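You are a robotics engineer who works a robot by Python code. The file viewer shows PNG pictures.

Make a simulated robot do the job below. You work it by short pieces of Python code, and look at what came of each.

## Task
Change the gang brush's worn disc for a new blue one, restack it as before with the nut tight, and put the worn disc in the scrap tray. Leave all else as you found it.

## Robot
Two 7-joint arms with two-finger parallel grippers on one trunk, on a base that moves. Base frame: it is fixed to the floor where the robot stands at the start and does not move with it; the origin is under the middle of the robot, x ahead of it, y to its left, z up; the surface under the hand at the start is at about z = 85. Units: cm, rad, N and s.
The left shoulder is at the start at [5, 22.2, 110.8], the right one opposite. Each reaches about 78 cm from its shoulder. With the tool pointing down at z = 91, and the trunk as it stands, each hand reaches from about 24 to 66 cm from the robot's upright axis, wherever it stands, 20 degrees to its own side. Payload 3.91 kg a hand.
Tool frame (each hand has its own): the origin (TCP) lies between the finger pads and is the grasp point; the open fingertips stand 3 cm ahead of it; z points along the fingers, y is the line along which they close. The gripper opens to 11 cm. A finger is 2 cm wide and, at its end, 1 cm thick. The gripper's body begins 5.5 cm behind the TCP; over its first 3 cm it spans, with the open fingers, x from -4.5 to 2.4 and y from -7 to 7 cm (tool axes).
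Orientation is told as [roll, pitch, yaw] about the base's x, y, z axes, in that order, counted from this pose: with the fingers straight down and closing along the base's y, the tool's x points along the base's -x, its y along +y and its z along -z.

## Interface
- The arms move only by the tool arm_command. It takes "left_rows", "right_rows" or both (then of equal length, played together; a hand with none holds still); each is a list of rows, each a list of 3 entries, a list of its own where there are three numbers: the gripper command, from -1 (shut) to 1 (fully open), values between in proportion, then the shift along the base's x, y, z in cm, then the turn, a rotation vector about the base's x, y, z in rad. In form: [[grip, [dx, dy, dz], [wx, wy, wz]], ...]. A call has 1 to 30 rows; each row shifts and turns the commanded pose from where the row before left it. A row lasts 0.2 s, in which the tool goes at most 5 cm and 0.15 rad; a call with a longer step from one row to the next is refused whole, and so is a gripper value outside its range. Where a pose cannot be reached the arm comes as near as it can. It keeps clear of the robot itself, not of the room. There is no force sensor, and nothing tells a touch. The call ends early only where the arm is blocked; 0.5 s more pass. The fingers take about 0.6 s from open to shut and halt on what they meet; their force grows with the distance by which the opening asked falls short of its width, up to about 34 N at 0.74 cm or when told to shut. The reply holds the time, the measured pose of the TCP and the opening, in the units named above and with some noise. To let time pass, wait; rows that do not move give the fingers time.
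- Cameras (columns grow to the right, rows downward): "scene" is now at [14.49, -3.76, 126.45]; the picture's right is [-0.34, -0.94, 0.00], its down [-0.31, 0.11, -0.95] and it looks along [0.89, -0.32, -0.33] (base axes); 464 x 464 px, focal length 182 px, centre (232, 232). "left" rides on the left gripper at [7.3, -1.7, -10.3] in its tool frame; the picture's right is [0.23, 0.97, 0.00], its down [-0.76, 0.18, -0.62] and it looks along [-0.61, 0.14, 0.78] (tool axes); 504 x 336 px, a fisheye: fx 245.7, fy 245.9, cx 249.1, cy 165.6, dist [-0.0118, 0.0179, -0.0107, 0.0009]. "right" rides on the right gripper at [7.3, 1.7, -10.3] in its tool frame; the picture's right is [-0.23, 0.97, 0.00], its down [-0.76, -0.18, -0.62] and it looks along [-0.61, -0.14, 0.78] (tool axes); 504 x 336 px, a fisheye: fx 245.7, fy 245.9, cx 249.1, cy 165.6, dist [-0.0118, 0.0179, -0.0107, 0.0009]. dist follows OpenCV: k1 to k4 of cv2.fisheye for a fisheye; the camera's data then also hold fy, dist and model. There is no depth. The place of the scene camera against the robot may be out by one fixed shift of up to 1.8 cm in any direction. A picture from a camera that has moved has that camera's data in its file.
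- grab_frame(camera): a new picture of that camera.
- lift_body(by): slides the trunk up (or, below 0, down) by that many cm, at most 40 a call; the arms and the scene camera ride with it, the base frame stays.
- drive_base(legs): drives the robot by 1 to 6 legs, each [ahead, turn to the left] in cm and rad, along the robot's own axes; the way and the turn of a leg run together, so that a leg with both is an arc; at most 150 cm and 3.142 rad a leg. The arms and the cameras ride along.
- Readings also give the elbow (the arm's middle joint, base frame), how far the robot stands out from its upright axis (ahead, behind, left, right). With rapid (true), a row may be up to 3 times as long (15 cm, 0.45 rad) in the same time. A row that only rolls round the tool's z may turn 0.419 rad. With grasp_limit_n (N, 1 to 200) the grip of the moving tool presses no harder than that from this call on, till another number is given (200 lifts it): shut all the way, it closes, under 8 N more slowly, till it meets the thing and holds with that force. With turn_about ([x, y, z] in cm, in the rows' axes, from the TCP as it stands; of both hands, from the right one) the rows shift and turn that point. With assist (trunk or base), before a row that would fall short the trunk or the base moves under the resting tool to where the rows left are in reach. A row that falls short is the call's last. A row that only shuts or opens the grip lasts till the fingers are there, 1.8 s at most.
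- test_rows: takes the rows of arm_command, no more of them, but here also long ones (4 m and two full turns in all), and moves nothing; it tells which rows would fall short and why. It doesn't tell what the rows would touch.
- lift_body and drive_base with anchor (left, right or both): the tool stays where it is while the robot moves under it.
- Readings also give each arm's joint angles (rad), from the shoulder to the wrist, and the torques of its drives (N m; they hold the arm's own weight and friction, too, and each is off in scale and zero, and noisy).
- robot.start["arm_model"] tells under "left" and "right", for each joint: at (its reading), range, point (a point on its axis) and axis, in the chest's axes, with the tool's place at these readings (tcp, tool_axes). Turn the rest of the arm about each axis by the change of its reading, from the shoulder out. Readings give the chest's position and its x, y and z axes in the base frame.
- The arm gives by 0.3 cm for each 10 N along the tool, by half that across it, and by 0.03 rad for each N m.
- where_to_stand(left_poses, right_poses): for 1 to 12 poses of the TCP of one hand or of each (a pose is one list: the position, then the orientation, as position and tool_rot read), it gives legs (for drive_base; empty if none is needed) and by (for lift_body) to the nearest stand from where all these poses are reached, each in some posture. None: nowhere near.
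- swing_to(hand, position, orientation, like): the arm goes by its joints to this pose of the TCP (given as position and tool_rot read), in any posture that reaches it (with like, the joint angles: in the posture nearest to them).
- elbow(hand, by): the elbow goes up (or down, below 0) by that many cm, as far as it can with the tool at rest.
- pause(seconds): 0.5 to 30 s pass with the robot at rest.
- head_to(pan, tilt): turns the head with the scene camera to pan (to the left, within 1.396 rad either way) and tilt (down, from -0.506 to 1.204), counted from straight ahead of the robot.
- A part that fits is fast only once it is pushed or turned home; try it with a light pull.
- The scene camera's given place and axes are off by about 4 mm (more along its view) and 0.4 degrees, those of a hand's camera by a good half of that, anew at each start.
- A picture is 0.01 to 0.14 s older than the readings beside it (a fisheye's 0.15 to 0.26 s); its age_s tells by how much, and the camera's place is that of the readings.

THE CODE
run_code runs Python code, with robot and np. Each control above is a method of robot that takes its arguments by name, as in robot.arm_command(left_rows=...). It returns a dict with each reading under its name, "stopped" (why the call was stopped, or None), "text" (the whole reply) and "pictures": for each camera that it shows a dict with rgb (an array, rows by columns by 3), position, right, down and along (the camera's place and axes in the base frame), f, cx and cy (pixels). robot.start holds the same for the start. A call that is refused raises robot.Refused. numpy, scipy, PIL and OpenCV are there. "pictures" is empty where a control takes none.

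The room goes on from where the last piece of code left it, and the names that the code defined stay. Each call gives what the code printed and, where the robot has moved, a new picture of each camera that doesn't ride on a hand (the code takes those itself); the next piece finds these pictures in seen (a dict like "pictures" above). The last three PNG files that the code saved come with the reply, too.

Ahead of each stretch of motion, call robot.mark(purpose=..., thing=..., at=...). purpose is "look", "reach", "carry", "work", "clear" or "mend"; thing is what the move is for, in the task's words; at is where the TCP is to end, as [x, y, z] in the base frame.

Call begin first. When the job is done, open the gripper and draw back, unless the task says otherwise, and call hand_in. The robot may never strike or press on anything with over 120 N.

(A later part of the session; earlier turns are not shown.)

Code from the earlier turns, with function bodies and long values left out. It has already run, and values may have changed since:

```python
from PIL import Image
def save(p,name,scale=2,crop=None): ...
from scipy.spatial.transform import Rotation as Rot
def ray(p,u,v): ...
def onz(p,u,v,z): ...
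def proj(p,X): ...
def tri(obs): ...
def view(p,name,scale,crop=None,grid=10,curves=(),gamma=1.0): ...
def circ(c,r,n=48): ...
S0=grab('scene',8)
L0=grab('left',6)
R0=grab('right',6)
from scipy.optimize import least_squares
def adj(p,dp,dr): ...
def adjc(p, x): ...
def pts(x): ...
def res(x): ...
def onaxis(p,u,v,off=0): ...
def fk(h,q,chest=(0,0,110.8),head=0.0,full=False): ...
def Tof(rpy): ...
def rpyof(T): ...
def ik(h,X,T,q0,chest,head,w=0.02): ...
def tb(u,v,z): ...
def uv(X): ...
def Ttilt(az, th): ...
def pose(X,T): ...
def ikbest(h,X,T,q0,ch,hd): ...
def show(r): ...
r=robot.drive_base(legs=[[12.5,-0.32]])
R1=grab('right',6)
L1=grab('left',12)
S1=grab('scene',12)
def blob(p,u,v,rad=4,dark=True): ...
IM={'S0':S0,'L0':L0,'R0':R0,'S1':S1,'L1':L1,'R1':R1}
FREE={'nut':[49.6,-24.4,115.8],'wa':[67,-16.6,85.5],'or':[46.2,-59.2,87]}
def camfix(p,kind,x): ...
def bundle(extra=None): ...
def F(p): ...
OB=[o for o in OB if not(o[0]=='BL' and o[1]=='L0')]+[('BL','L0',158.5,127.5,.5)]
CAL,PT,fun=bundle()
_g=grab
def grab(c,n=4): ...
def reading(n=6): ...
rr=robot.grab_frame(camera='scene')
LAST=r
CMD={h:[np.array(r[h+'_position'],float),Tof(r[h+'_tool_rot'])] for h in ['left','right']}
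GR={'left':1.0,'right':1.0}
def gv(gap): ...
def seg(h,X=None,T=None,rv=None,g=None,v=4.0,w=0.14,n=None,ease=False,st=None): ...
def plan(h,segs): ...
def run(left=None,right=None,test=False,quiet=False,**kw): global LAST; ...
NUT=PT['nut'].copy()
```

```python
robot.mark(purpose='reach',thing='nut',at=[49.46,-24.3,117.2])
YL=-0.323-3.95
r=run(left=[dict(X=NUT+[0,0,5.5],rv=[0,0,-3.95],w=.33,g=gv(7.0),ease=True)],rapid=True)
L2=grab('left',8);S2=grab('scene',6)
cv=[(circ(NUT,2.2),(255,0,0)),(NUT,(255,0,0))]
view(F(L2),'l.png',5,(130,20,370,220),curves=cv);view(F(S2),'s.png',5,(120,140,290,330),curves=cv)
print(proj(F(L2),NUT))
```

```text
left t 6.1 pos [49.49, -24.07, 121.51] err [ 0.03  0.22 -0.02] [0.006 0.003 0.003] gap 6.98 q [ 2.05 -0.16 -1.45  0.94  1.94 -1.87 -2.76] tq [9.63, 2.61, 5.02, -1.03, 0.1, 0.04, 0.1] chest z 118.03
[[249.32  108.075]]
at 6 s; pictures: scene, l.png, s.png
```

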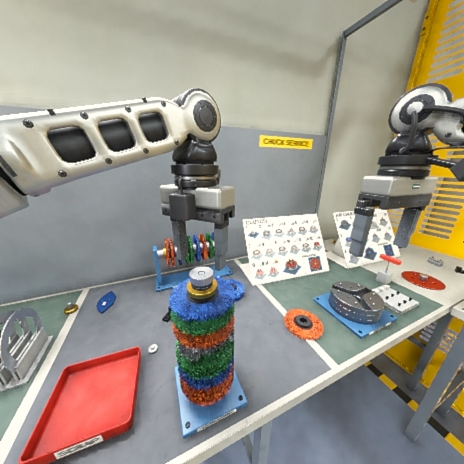

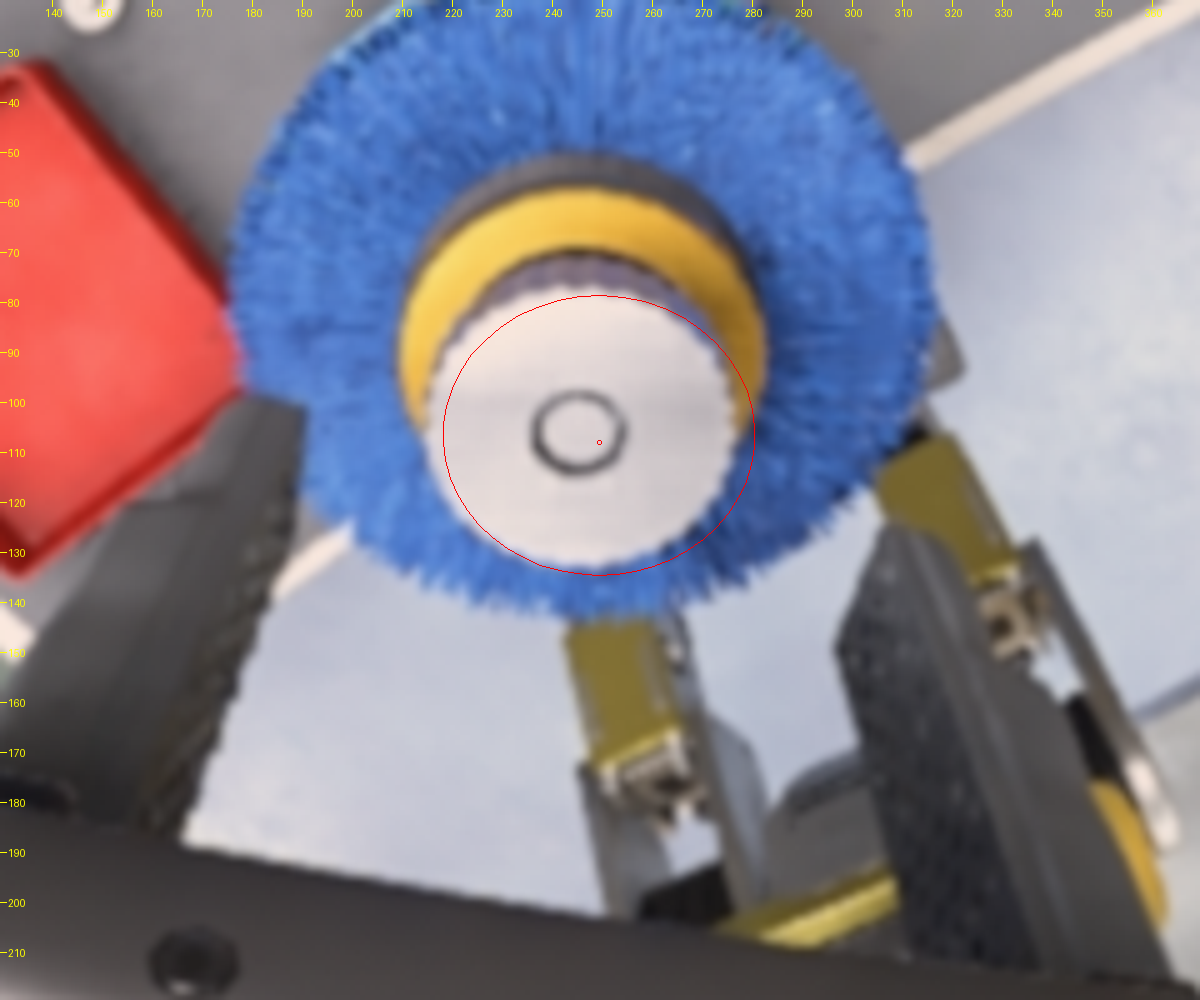

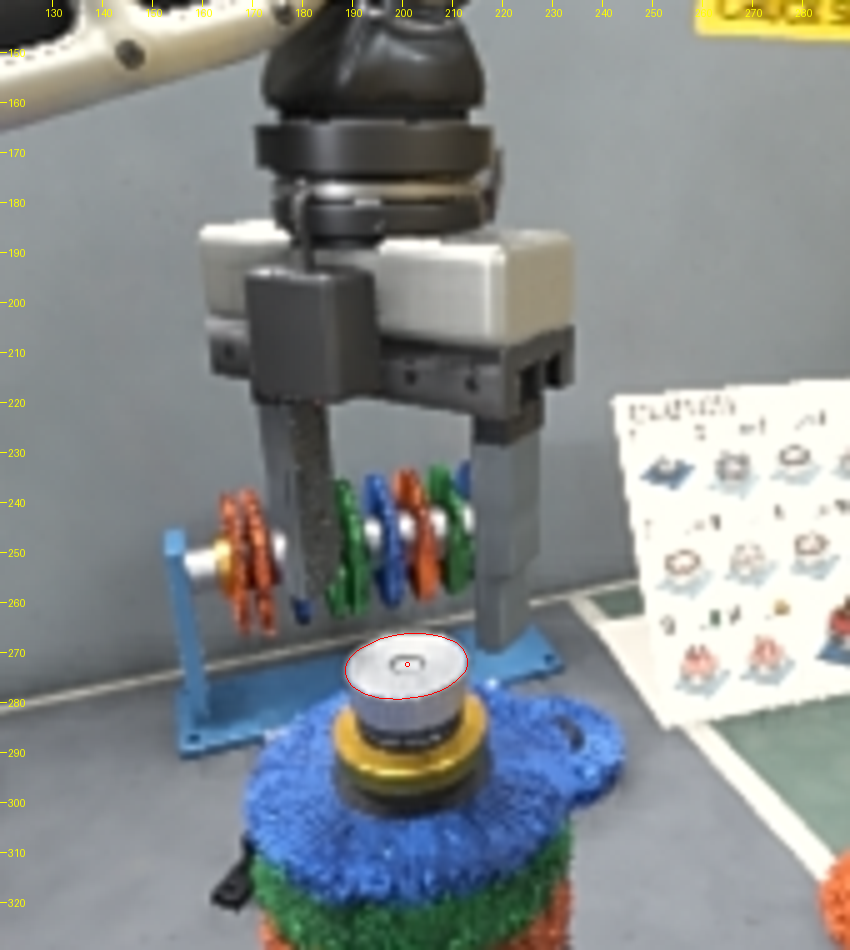

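```python
CAMP={'left':(np.array([7.3,-1.7,-10.3]),np.array([[0.23,0.97,0],[-0.76,0.18,-0.62],[-0.61,0.14,0.78]]))}
# tool pose from the camera pose, by the fixed mount found from the start readings
def mount(h,p,r):
    T=Tof(r[h+'_tool_rot']);X=np.array(r[h+'_position']);M=np.stack([p['right'],p['down'],p['along']],1)
    return T.T@(np.array(p['position'])-X),T.T@M
print(mount('left',robot.start['pictures'].get('left',L0),robot.start),mount('right',R0,robot.start))
MT={'L':(np.array([7.3,-1.66,-10.32]),mount('left',L0,robot.start)[1]),'R':(np.array([7.3,1.66,-10.32]),mount('right',R0,robot.start)[1])}
def toolpose(p):
    t,M=MT[p['kind']];C=np.stack([p['right'],p['down'],p['along']],1);T=C@np.linalg.inv(M);U,_,V=np.linalg.svd(T);T=U@V
    return np.array(p['position'])-T@t,T
def fingers(p,gap):
    X,T=toolpose(p);out=[]
    for s in(-1,1):
        q=np.array([[1,s*gap/2,-3],[1,s*gap/2,3],[-1,s*gap/2,3],[-1,s*gap/2,-3]]);out.append((X+q@T.T,(0,255,0)))
        q=np.array([[1,s*gap/2,3],[1,s*(gap/2+1),3]]);out.append((X+q@T.T,(0,255,0)))
    return out
print(toolpose(L2),CMD['left'])
IM['L2']=L2;IM['S2']=S2;OB+=[('nut','L2',245.1,106.0,.4),('nut','S2',200.8,272.2,.3)]
CAL,PT,fun=bundle();print(PT['nut'],PT['C'],CAL[:18].reshape(3,6));print([(o[0],o[1],fun[2*i:2*i+2].round(1)) for i,o in enumerate(OB) if np.abs(fun[2*i:2*i+2]).max()>1.5])
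NUT=PT['nut'].copy()
cv=[(circ(NUT,2.2),(255,0,0)),(NUT,(255,0,0))]+fingers(L2,6.98)
view(F(L2),'l.png',7,(160,50,340,190),curves=cv,gamma=.7)
```

```text
(array([  7.32 ,  -1.63 , -10.361]), array([[ 0.228, -0.761, -0.607],
       [ 0.974,  0.178,  0.142],
       [-0.   , -0.623,  0.782]])) (array([  7.242,   2.033, -10.128]), array([[-0.226, -0.764, -0.605],
       [ 0.974, -0.176, -0.141],
       [ 0.001, -0.621,  0.784]]))
(array([ 49.528, -24.05 , 121.558]), array([[ 0.427, -0.904, -0.003],
       [-0.904, -0.427,  0.006],
       [-0.007,  0.   , -1.   ]])) [array([ 49.456, -24.295, 121.535]), array([[ 0.425, -0.905,  0.001],
       [-0.905, -0.425, -0.002],
       [ 0.002,  0.   , -1.   ]])]
[ 49.62  -24.214 115.946] [ 49.616 -24.197  85.935] [[ 0.018 -0.064  0.062 -0.007  0.003 -0.002]
 [ 0.231 -0.077  0.038 -0.001  0.001  0.005]
 [ 0.005  0.075 -0.026 -0.     0.002 -0.003]]
[]
at 6 s; pictures: l.png
```

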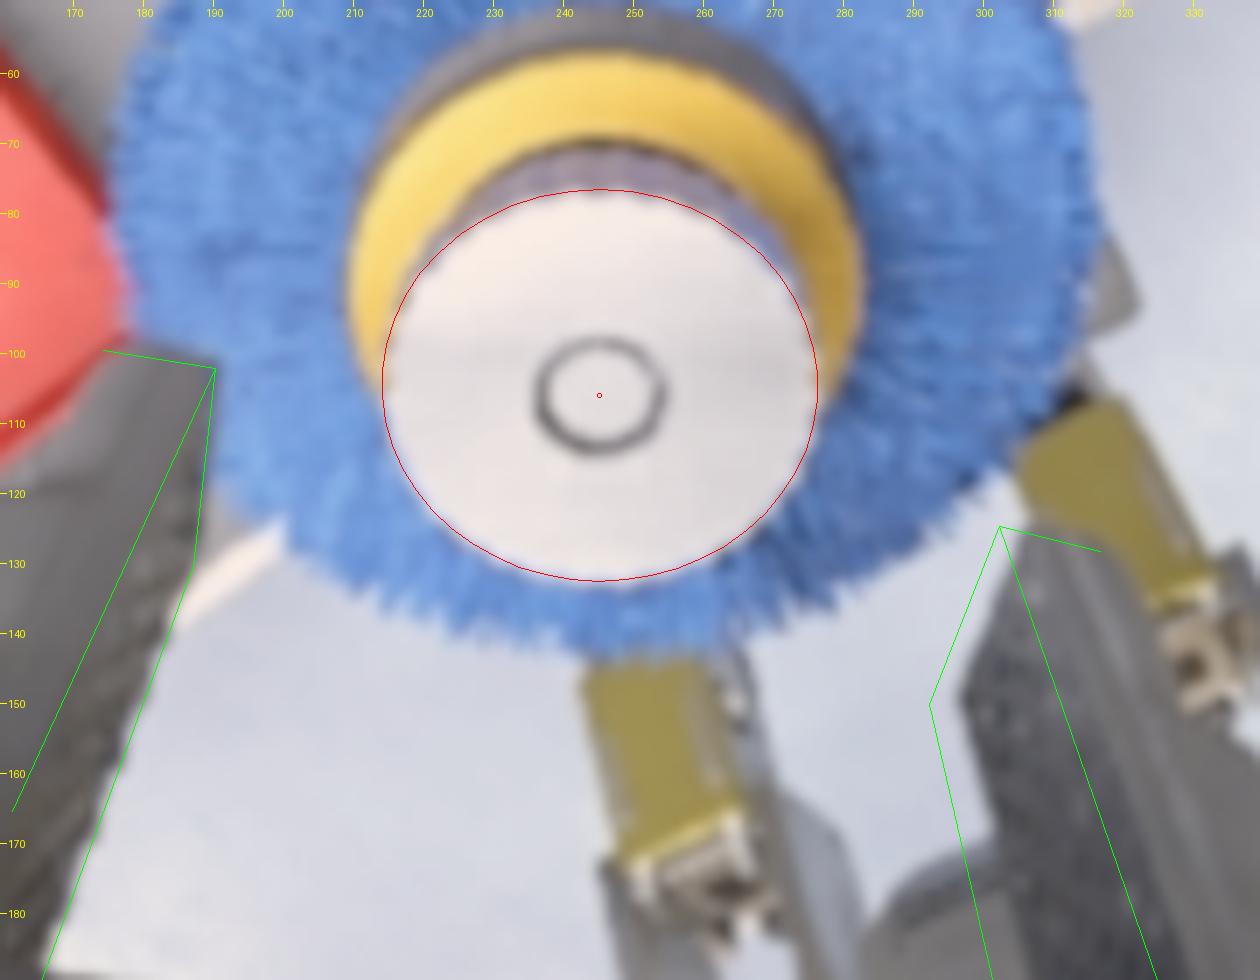

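```python
NUT=np.array([49.59,-24.24,115.95])
r=run(left=[dict(X=NUT+[0,-0.08,1.25],T=Tof([0,0,YL]),v=1.8,ease=True)])
L3=grab('left',4);print(toolpose(L3))
view(F(L3),'l.png',5,(140,50,360,230),curves=[(circ(NUT,2.2),(255,0,0)),(NUT,(255,0,0))]+fingers(L3,r['left_finger_gap']),gamma=.7)
```

```text
left t 7.3 pos [49.64, -24.27, 117.2] err [0.05 0.05 0.  ] [0.003 0.    0.008] gap 6.98 q [ 1.96 -0.12 -1.48  1.06  1.9  -1.8  -2.7 ] tq [9.6, 1.77, 6.27, -1.23, 0.04, -0.01, 0.07] chest z 118.04
(array([ 49.649, -24.119, 117.219]), array([[ 0.431, -0.902, -0.001],
       [-0.902, -0.431,  0.002],
       [-0.002,  0.   , -1.   ]]))
at 7 s; pictures: scene, l.png
```

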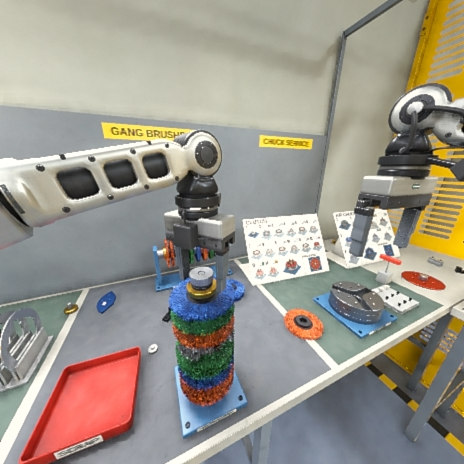

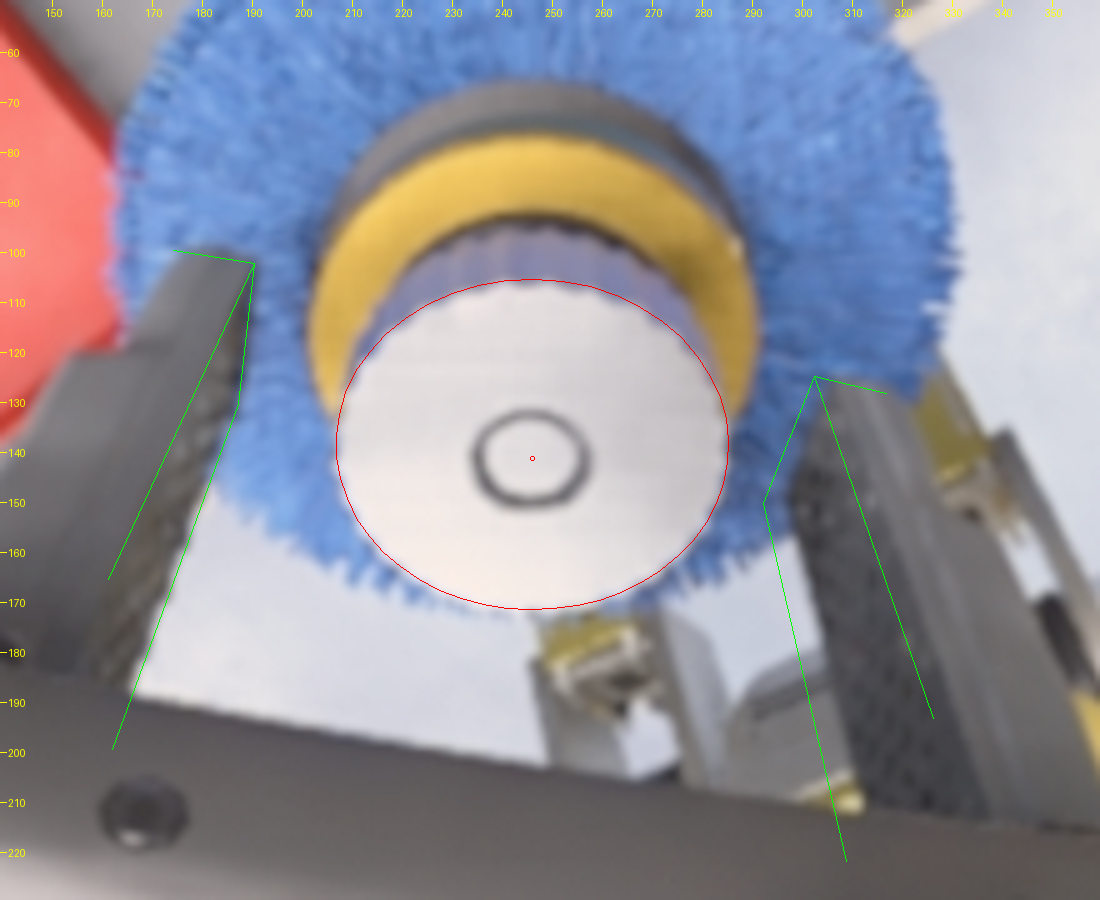

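```python
robot.mark(purpose='work',thing='nut',at=[49.6,-24.3,117.2])
r=run(left=[dict(g=-1,n=1)])
La=grab('left',3);Sa=grab('scene',4)
r=run(left=[dict(rv=[0,0,1.0],w=.2)])
Lb=grab('left',3);Sb=grab('scene',4)
def side(ps,name,scale,crop):
    ims=[np.array(Image.fromarray(p['rgb']).crop(crop).resize((int((crop[2]-crop[0])*scale),int((crop[3]-crop[1])*scale)),Image.BICUBIC)) for p in ps]
    Image.fromarray(np.hstack(ims)).save(name)
side([La,Lb],'l.png',4,(160,40,340,200));side([Sa,Sb],'s.png',5,(150,240,260,440))
```

```text
left t 8.3 pos [49.76, -24.18, 117.09] err [ 0.17  0.14 -0.11] [ 0.001 -0.003 -0.   ] gap 4.32 q [ 1.96 -0.12 -1.47  1.07  1.89 -1.79 -2.71] tq [9.42, 1.02, 6.69, -0.62, 0.55, -0.02, 0.1] chest z 118.04
left t 9.7 pos [49.74, -24.2, 117.12] err [ 0.15  0.12 -0.08] [0.004 0.    0.002] gap 4.32 q [ 2.03 -0.12 -1.57  1.06  2.   -1.74 -1.73] tq [9.5, 0.93, 6.32, -1.2, 0.62, -0.14, 0.15] chest z 117.76
at 10 s; pictures: scene, l.png, s.png
```

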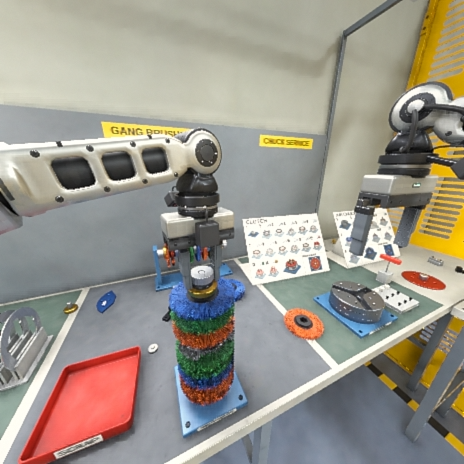

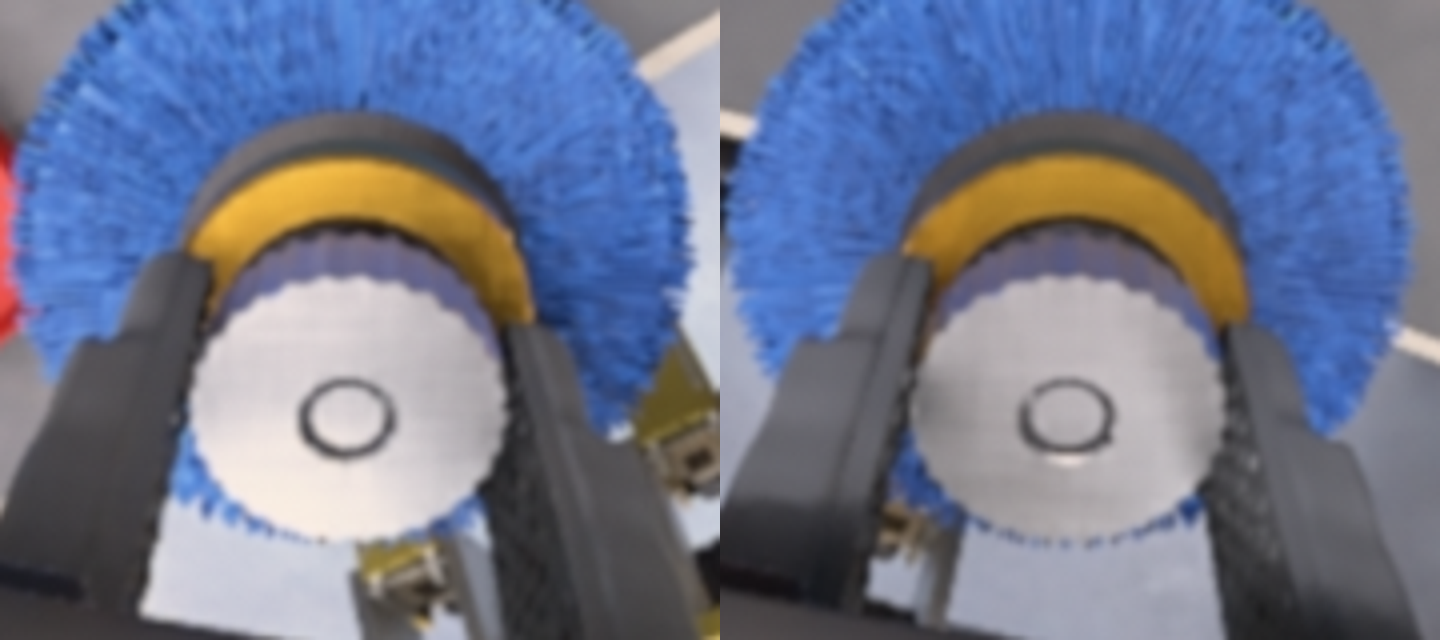

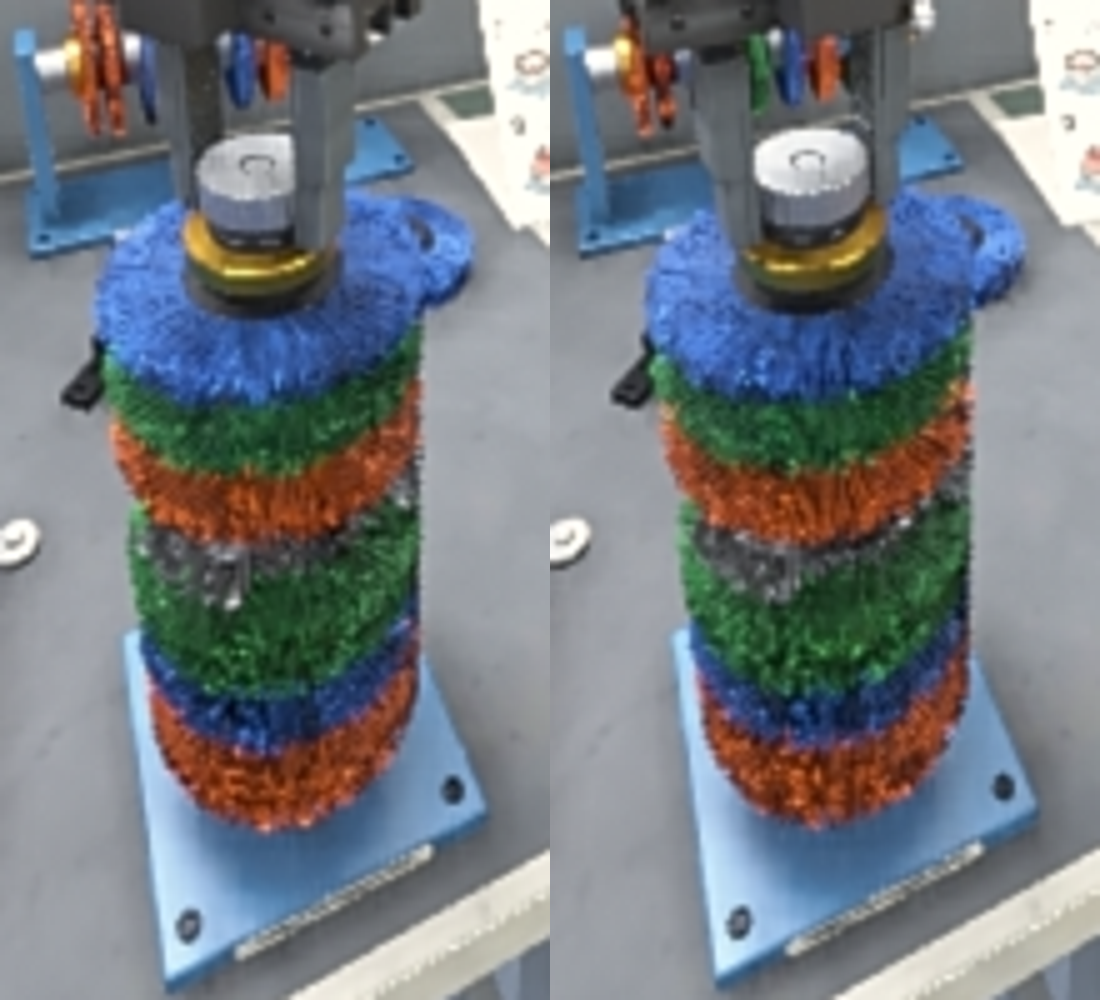

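```python
r=run(left=[dict(X=[49.69,-24.24,117.38],rv=[0,0,4.55],w=.38)],rapid=True)
Lc_=grab('left',3);Sc_=grab('scene',4)
side([La,Lc_],'l.png',4,(160,40,340,200));side([Sb,Sc_],'s.png',9,(165,245,240,320))
```

```text
left t 12.5 pos [49.76, -24.18, 117.31] err [ 0.07  0.06 -0.07] [-0.    -0.004 -0.002] gap 4.32 q [ 2.28 -0.17 -1.98  1.07  2.42 -1.53  2.66] tq [8.72, 3.47, 4.16, -3.1, 0.22, -0.49, 0.15] chest z 117.82
at 13 s; pictures: scene, l.png, s.png
```

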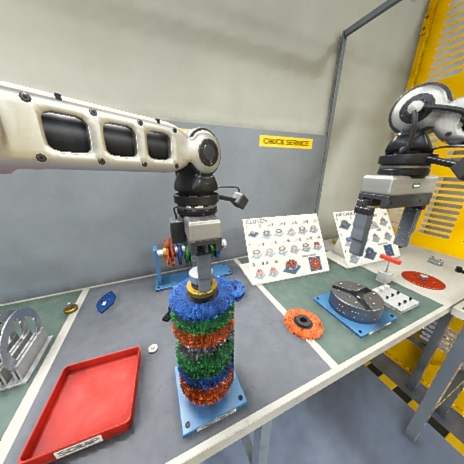

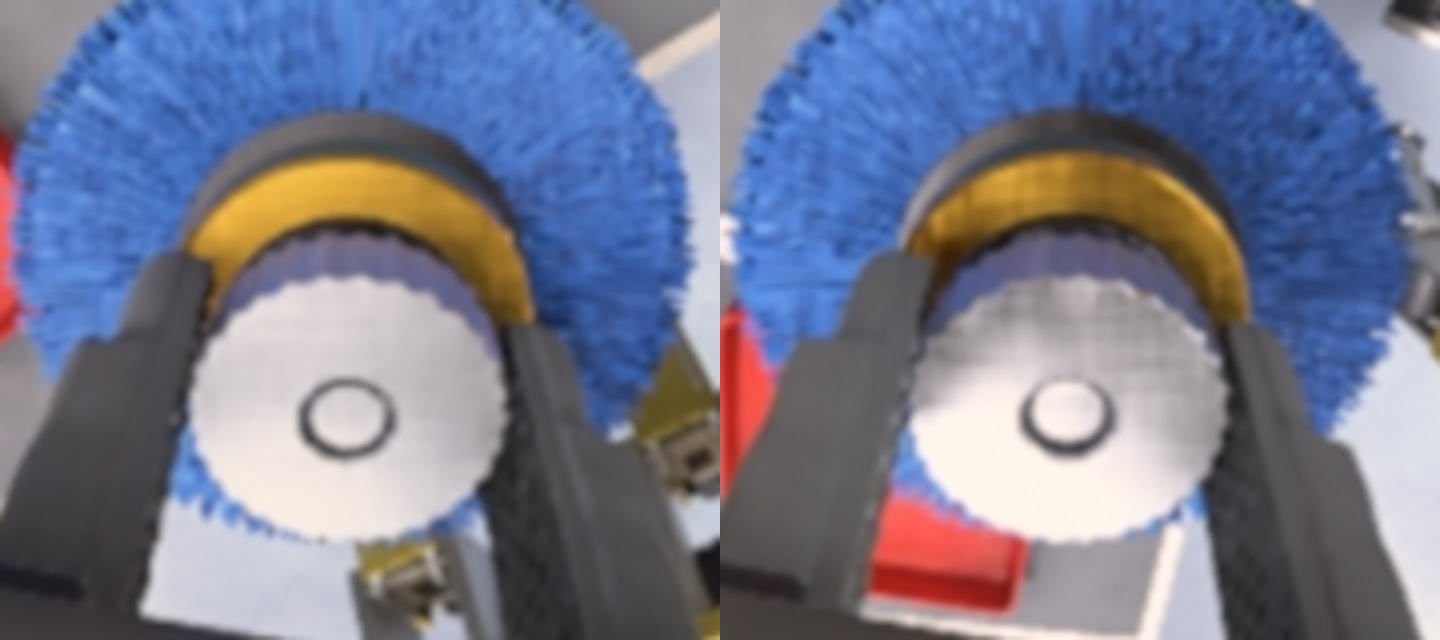

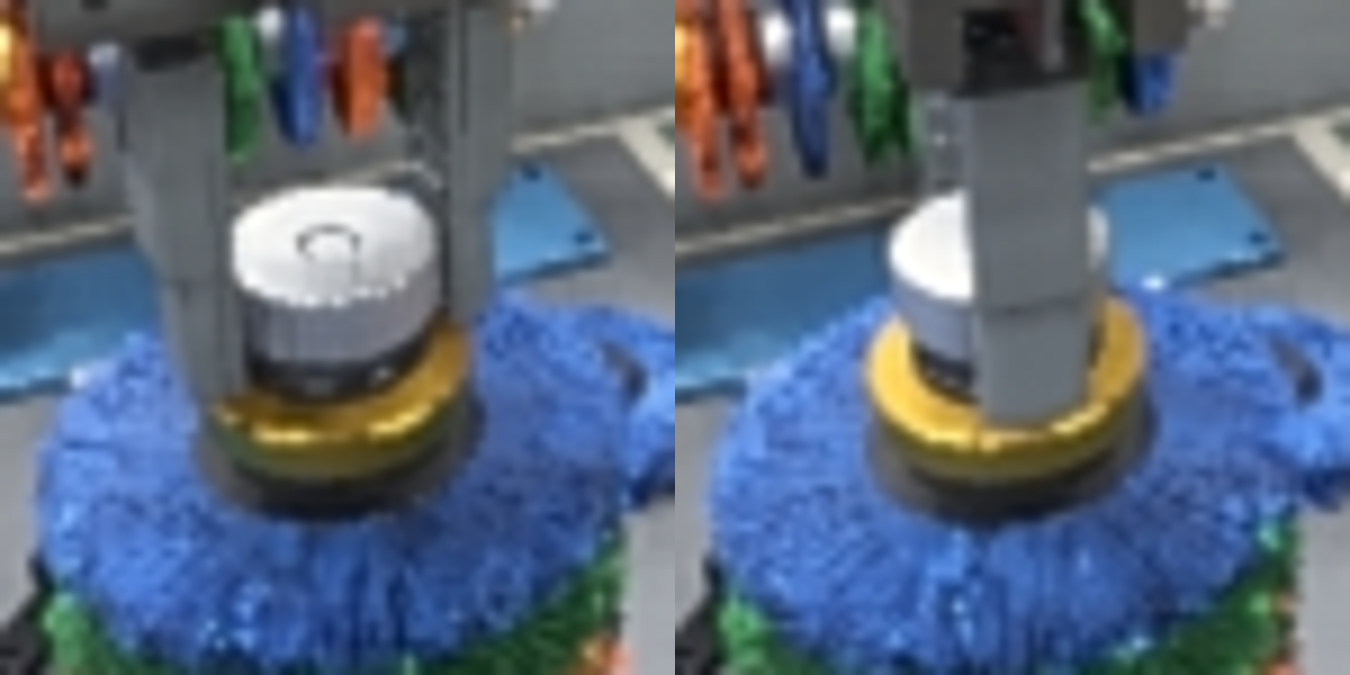

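```python
NX=np.array([49.73,-24.21]);turned=5.55
def unscrew(z0,z1):
    r=run(left=[dict(g=gv(5.8),n=1),dict(X=[*NX,z0],rv=[0,0,-5.55],w=.43),dict(g=-1,n=1)],rapid=True)
    r=run(left=[dict(X=[*NX,z1],rv=[0,0,5.55],w=.40)],rapid=True)
    return r
r=unscrew(117.35,117.8);turned+=5.55
Ld=grab('left',3);Sd=grab('scene',4);Rd=grab('right',4)
side([Lc_,Ld],'l.png',4,(160,40,340,200));side([Sc_,Sd],'s.png',9,(165,245,240,320))
```

```text
left t 16.5 pos [49.52, -24.09, 117.3] err [-0.21  0.12 -0.05] [ 0.004  0.005 -0.004] gap 4.32 q [ 1.91 -0.13 -1.38  1.06  1.81 -1.86 -2.7 ] tq [9.7, 2.74, 5.78, -1.34, -0.49, -0.07, -0.02] chest z 117.81
left t 19.8 pos [49.76, -24.07, 117.54] err [ 0.03  0.14 -0.26] [0.003 0.001 0.   ] gap 4.32 q [ 2.26 -0.17 -1.96  1.06  2.4  -1.55  2.67] tq [10.45, 3.77, 6.21, -4.38, 0.16, 0.39, 0.11] chest z 117.88
at 20 s; pictures: scene, l.png, s.png
```

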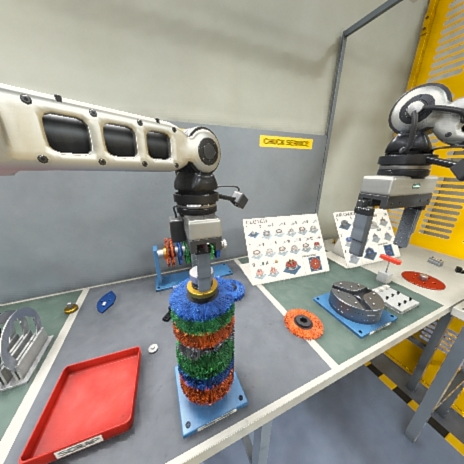

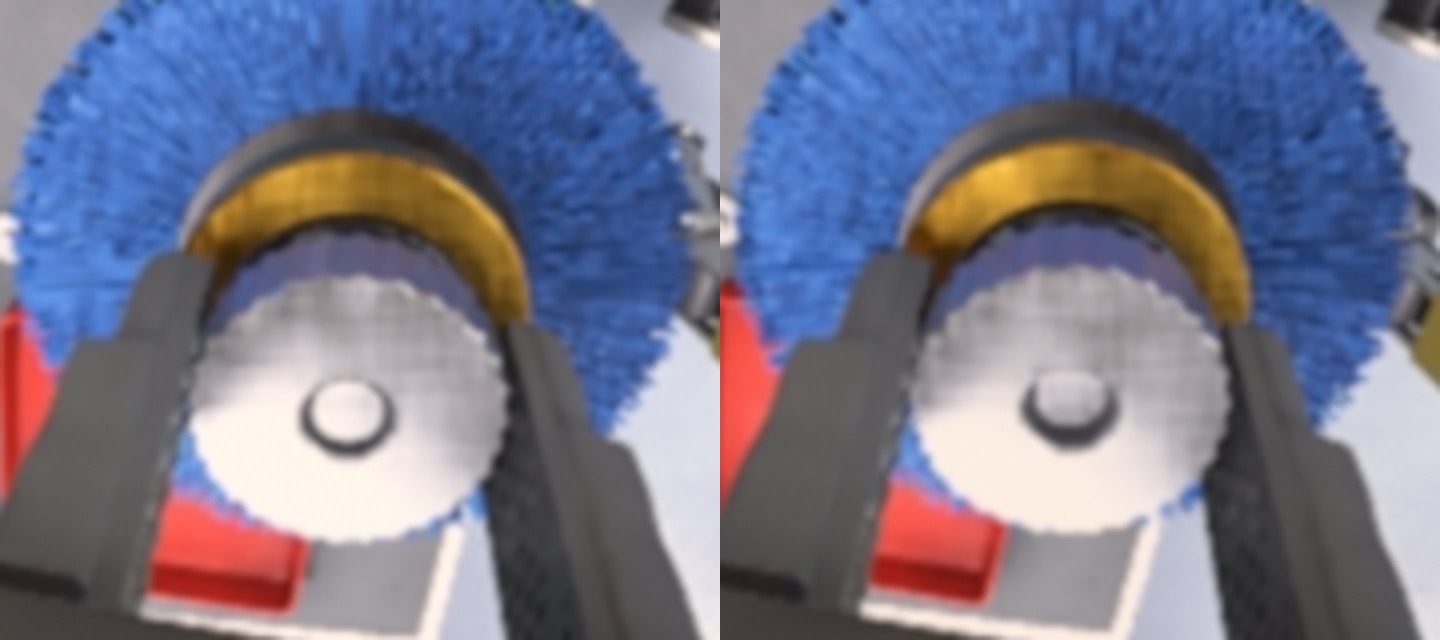

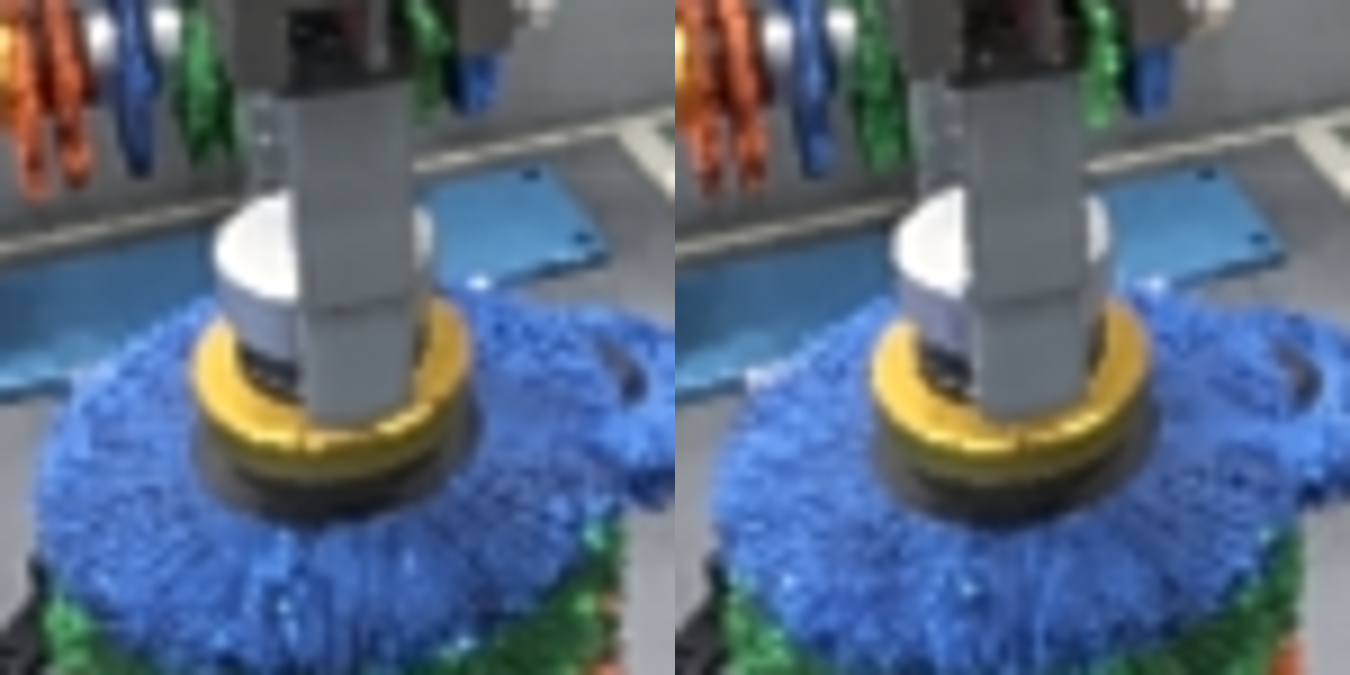

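```python
r=unscrew(117.55,118.05);turned+=5.55
Le=grab('left',3);Se=grab('scene',4)
side([Ld,Le],'l.png',4,(160,40,340,200));side([Sd,Se],'s.png',9,(165,245,240,320))
```

```text
left t 23.7 pos [49.55, -24.1, 117.5] err [-0.18  0.11 -0.05] [-0.     0.003 -0.   ] gap 4.38 q [ 1.92 -0.13 -1.38  1.06  1.81 -1.85 -2.7 ] tq [10.26, 2.98, 6.57, -1.29, -0.27, -0.29, 0.08] chest z 117.71
left t 26.9 pos [49.78, -24.23, 117.65] err [ 0.05 -0.02 -0.4 ] [ 0.004  0.004 -0.001] gap 4.38 q [ 2.26 -0.16 -1.95  1.06  2.4  -1.55  2.67] tq [12.76, 6.11, 7.44, -5.89, 0.1, -0.13, 0.07] chest z 117.89
at 27 s; pictures: scene, l.png, s.png
```

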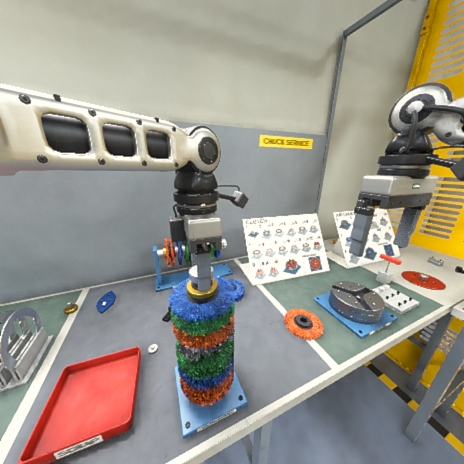

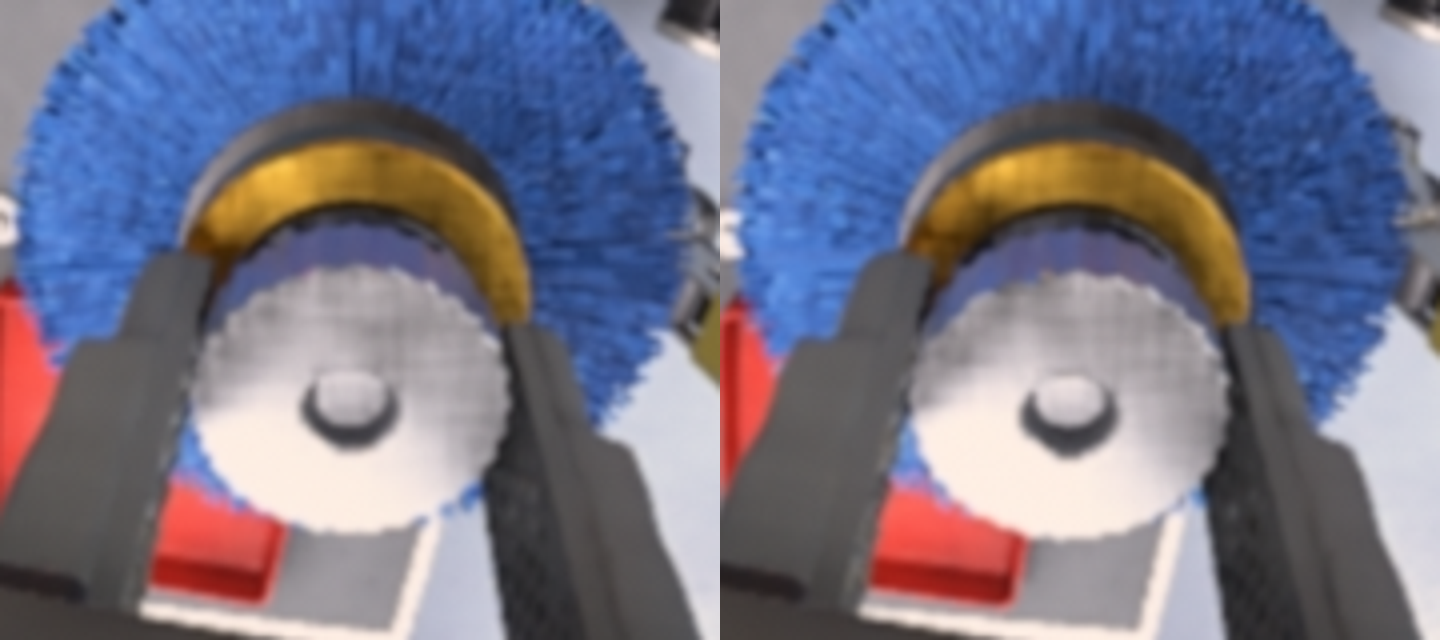

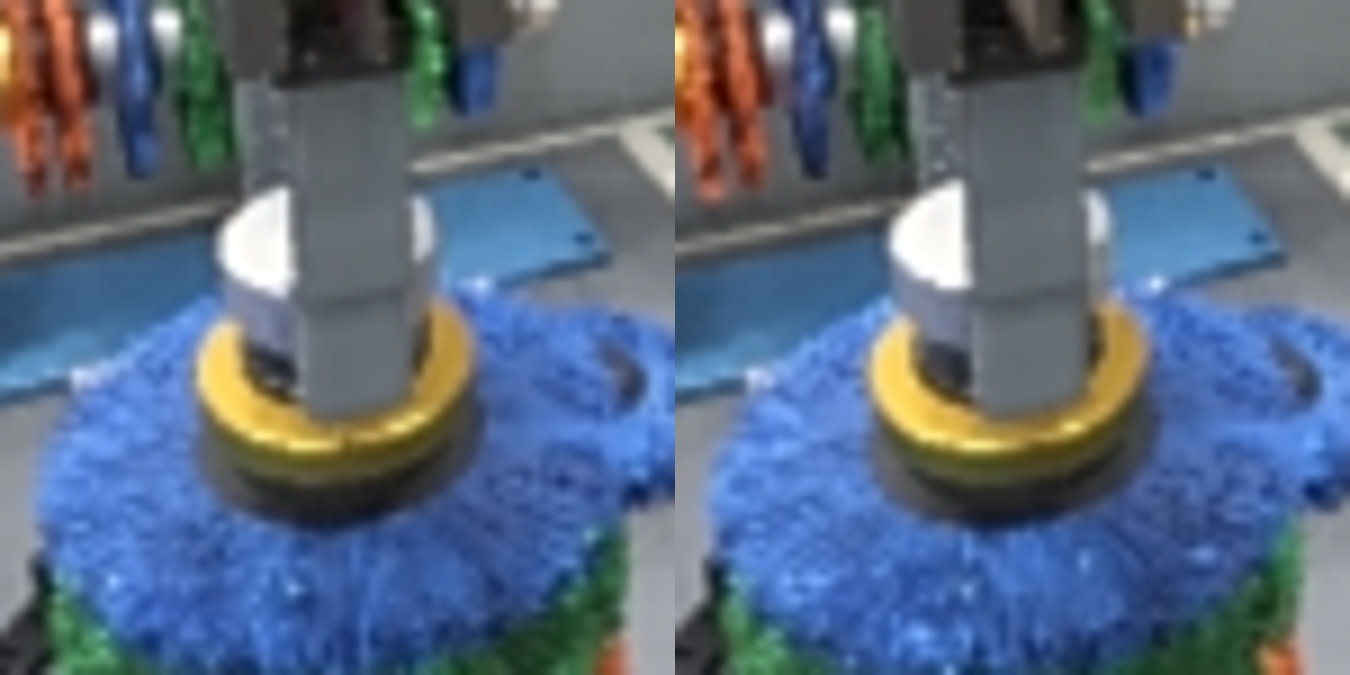

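```python
zc=117.65;free=False
for i in range(3):
    r=unscrew(zc+0.03,zc+0.52);turned+=5.55
    z=np.mean([r['left_position'][2]]+[toolpose(grab('left',1))[0][2] for _ in range(5)])
    print('z',z,'lag',zc+0.52-z)
    if zc+0.52-z<0.17: free=True;break
    zc+=0.155
print(free,turned)
Lf=grab('left',3);Sf=grab('scene',4)
side([Le,Lf],'l.png',4,(160,40,340,200));side([Se,Sf],'s.png',9,(165,245,240,320))
```

```text
left t 30.9 pos [49.6, -24.18, 117.75] err [-0.13  0.03  0.07] [ 0.001  0.005 -0.002] gap 4.38 q [ 1.91 -0.13 -1.37  1.06  1.81 -1.86 -2.7 ] tq [9.59, 3.15, 5.47, -0.97, -0.15, -0.29, 0.04] chest z 117.83
left t 34.1 pos [49.77, -24.05, 117.82] err [ 0.04  0.16 -0.35] [ 0.005  0.002 -0.001] gap 4.38 q [ 2.27 -0.17 -1.96  1.04  2.41 -1.56  2.66] tq [10.01, 4.68, 5.65, -5.26, -0.12, 0.07, 0.06] chest z 117.85
z 117.89011700409667 lag 0.27988299590333554
left t 38.1 pos [49.71, -24.12, 117.65] err [-0.02  0.09 -0.19] [ 0.004  0.004 -0.   ] gap 4.38 q [ 1.92 -0.13 -1.38  1.05  1.82 -1.86 -2.7 ] tq [9.58, 2.96, 5.75, -0.89, -0.23, -0.36, 0.11] chest z 117.78
left t 41.4 pos [49.74, -23.9, 118.06] err [ 0.01  0.31 -0.27] [ 0.001  0.001 -0.001] gap 4.38 q [ 2.28 -0.17 -1.96  1.05  2.42 -1.55  2.66] tq [9.12, 3.76, 4.47, -4.16, 0.1, -0.09, 0.1] chest z 117.8
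z 118.06077023747768 lag 0.26422976252231933
left t 45.3 pos [49.68, -24.17, 117.65] err [-0.05  0.04 -0.34] [ 0.004  0.001 -0.006] gap 4.3 q [ 1.92 -0.13 -1.38  1.05  1.81 -1.86 -2.7 ] tq [8.82, 2.57, 4.92, -0.77, -0.08, -0.33, 0.03] chest z 117.81
left t 48.5 pos [49.65, -24.0, 117.94] err [-0.08  0.21 -0.54] [ 0.004  0.001 -0.001] gap 4.3 q [ 2.27 -0.17 -1.95  1.04  2.41 -1.56  2.66] tq [9.54, 3.95, 4.52, -3.96, 0.09, 0.01, 0.07] chest z 117.71
z 117.98188394680555 lag 0.49811605319445107
False 33.3
at 49 s; pictures: scene, l.png, s.png
```

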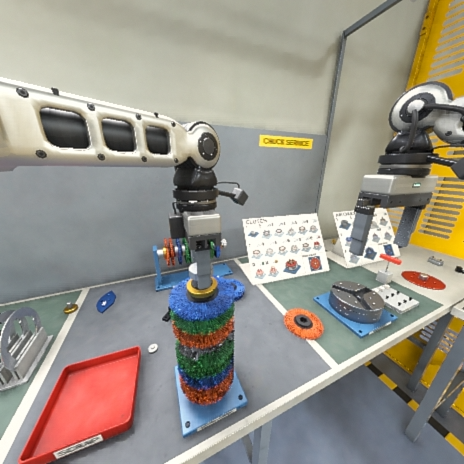

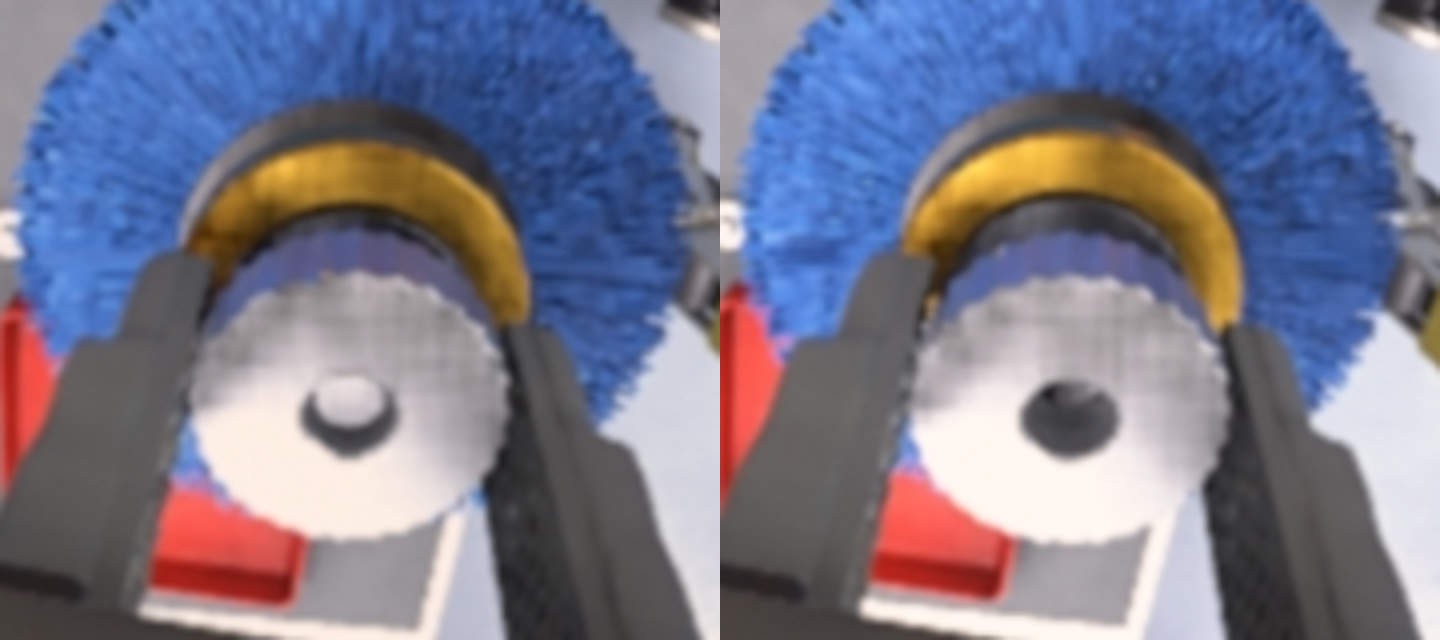

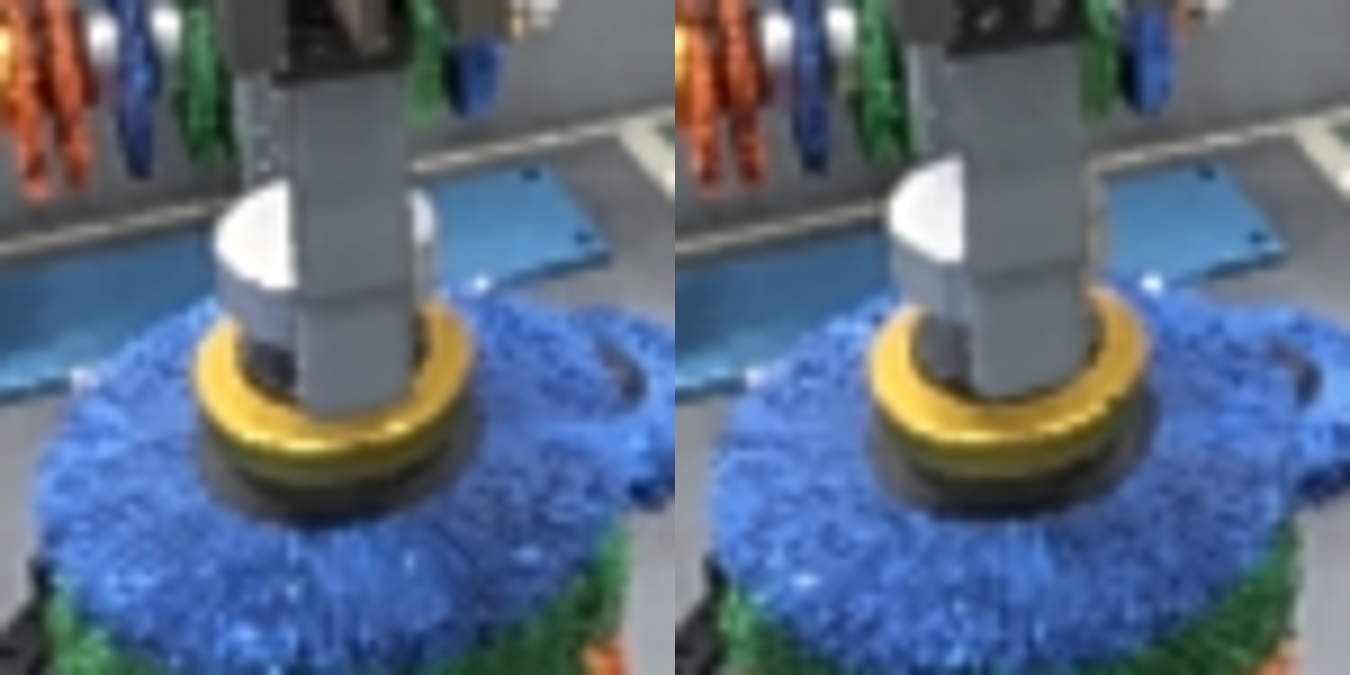

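```python
def meas(h,n=5):
    ps=[toolpose(grab(h,1)) for _ in range(n)]
    return np.mean([p[0] for p in ps],0),Rot.from_matrix([p[1] for p in ps]).mean().as_matrix()
print(meas('left')[0])
r=run(left=[dict(X=CMD['left'][0]+[0,0,0.5],n=2)])
print(meas('left')[0]);print(r['text'])
Lg=grab('left',3);side([Lf,Lg],'l.png',4,(160,40,340,200))
```

```text
[ 49.786 -24.1   117.99 ]
left t 49.2 pos [49.8, -23.97, 118.46] err [ 0.07  0.24 -0.52] [ 0.002  0.001 -0.003] gap 4.3 q [ 2.27 -0.17 -1.95  1.03  2.41 -1.57  2.66] tq [9.55, 4.29, 4.48, -4.29, -0.13, -0.14, 0.0] chest z 117.71
[ 49.775 -23.944 118.42 ]
time_s: 49.2
left_position: [49.8, -23.97, 118.46]
left_tool_rot: [0.002, -0.002, 1.274]
left_finger_gap: 4.3
left_joint angles: [2.274, -0.168, -1.946, 1.031, 2.409, -1.574, 2.655]
left_joint torques: [9.55, 4.29, 4.48, -4.29, -0.13, -0.14, 0.0]
left_elbow: [43.18, 3.83, 135.8]
right_position: [31.0, -51.52, 123.03]
right_tool_rot: [0.0, 0.002, -0.32]
right_finger_gap: 11.02
right_joint angles: [-0.106, 2.012, 0.571, 1.679, -1.052, 1.927, -2.786]
right_joint torques: [6.0, 9.16, 4.79, -2.6, 0.07, 0.08, -0.09]
right_elbow: [4.02, -50.73, 131.11]
left joints allow a turn about the tool's z of: [5.76, -0.524]
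trunk travel left (down, up): [-42.0, 6.2]
robot x, y, heading: [11.99, -1.86, -0.323]
stands out: [48.5, 29.3, 29.3, 55.5]
chest position: [12.01, -2.02, 117.71]
chest axes: [[0.949, -0.3152, -0.0001], [0.3152, 0.949, 0.0002], [0.0, -0.0002, 1.0]]
head pan, tilt: [-0.344, 0.333]
at 49 s; pictures: scene, l.png
```

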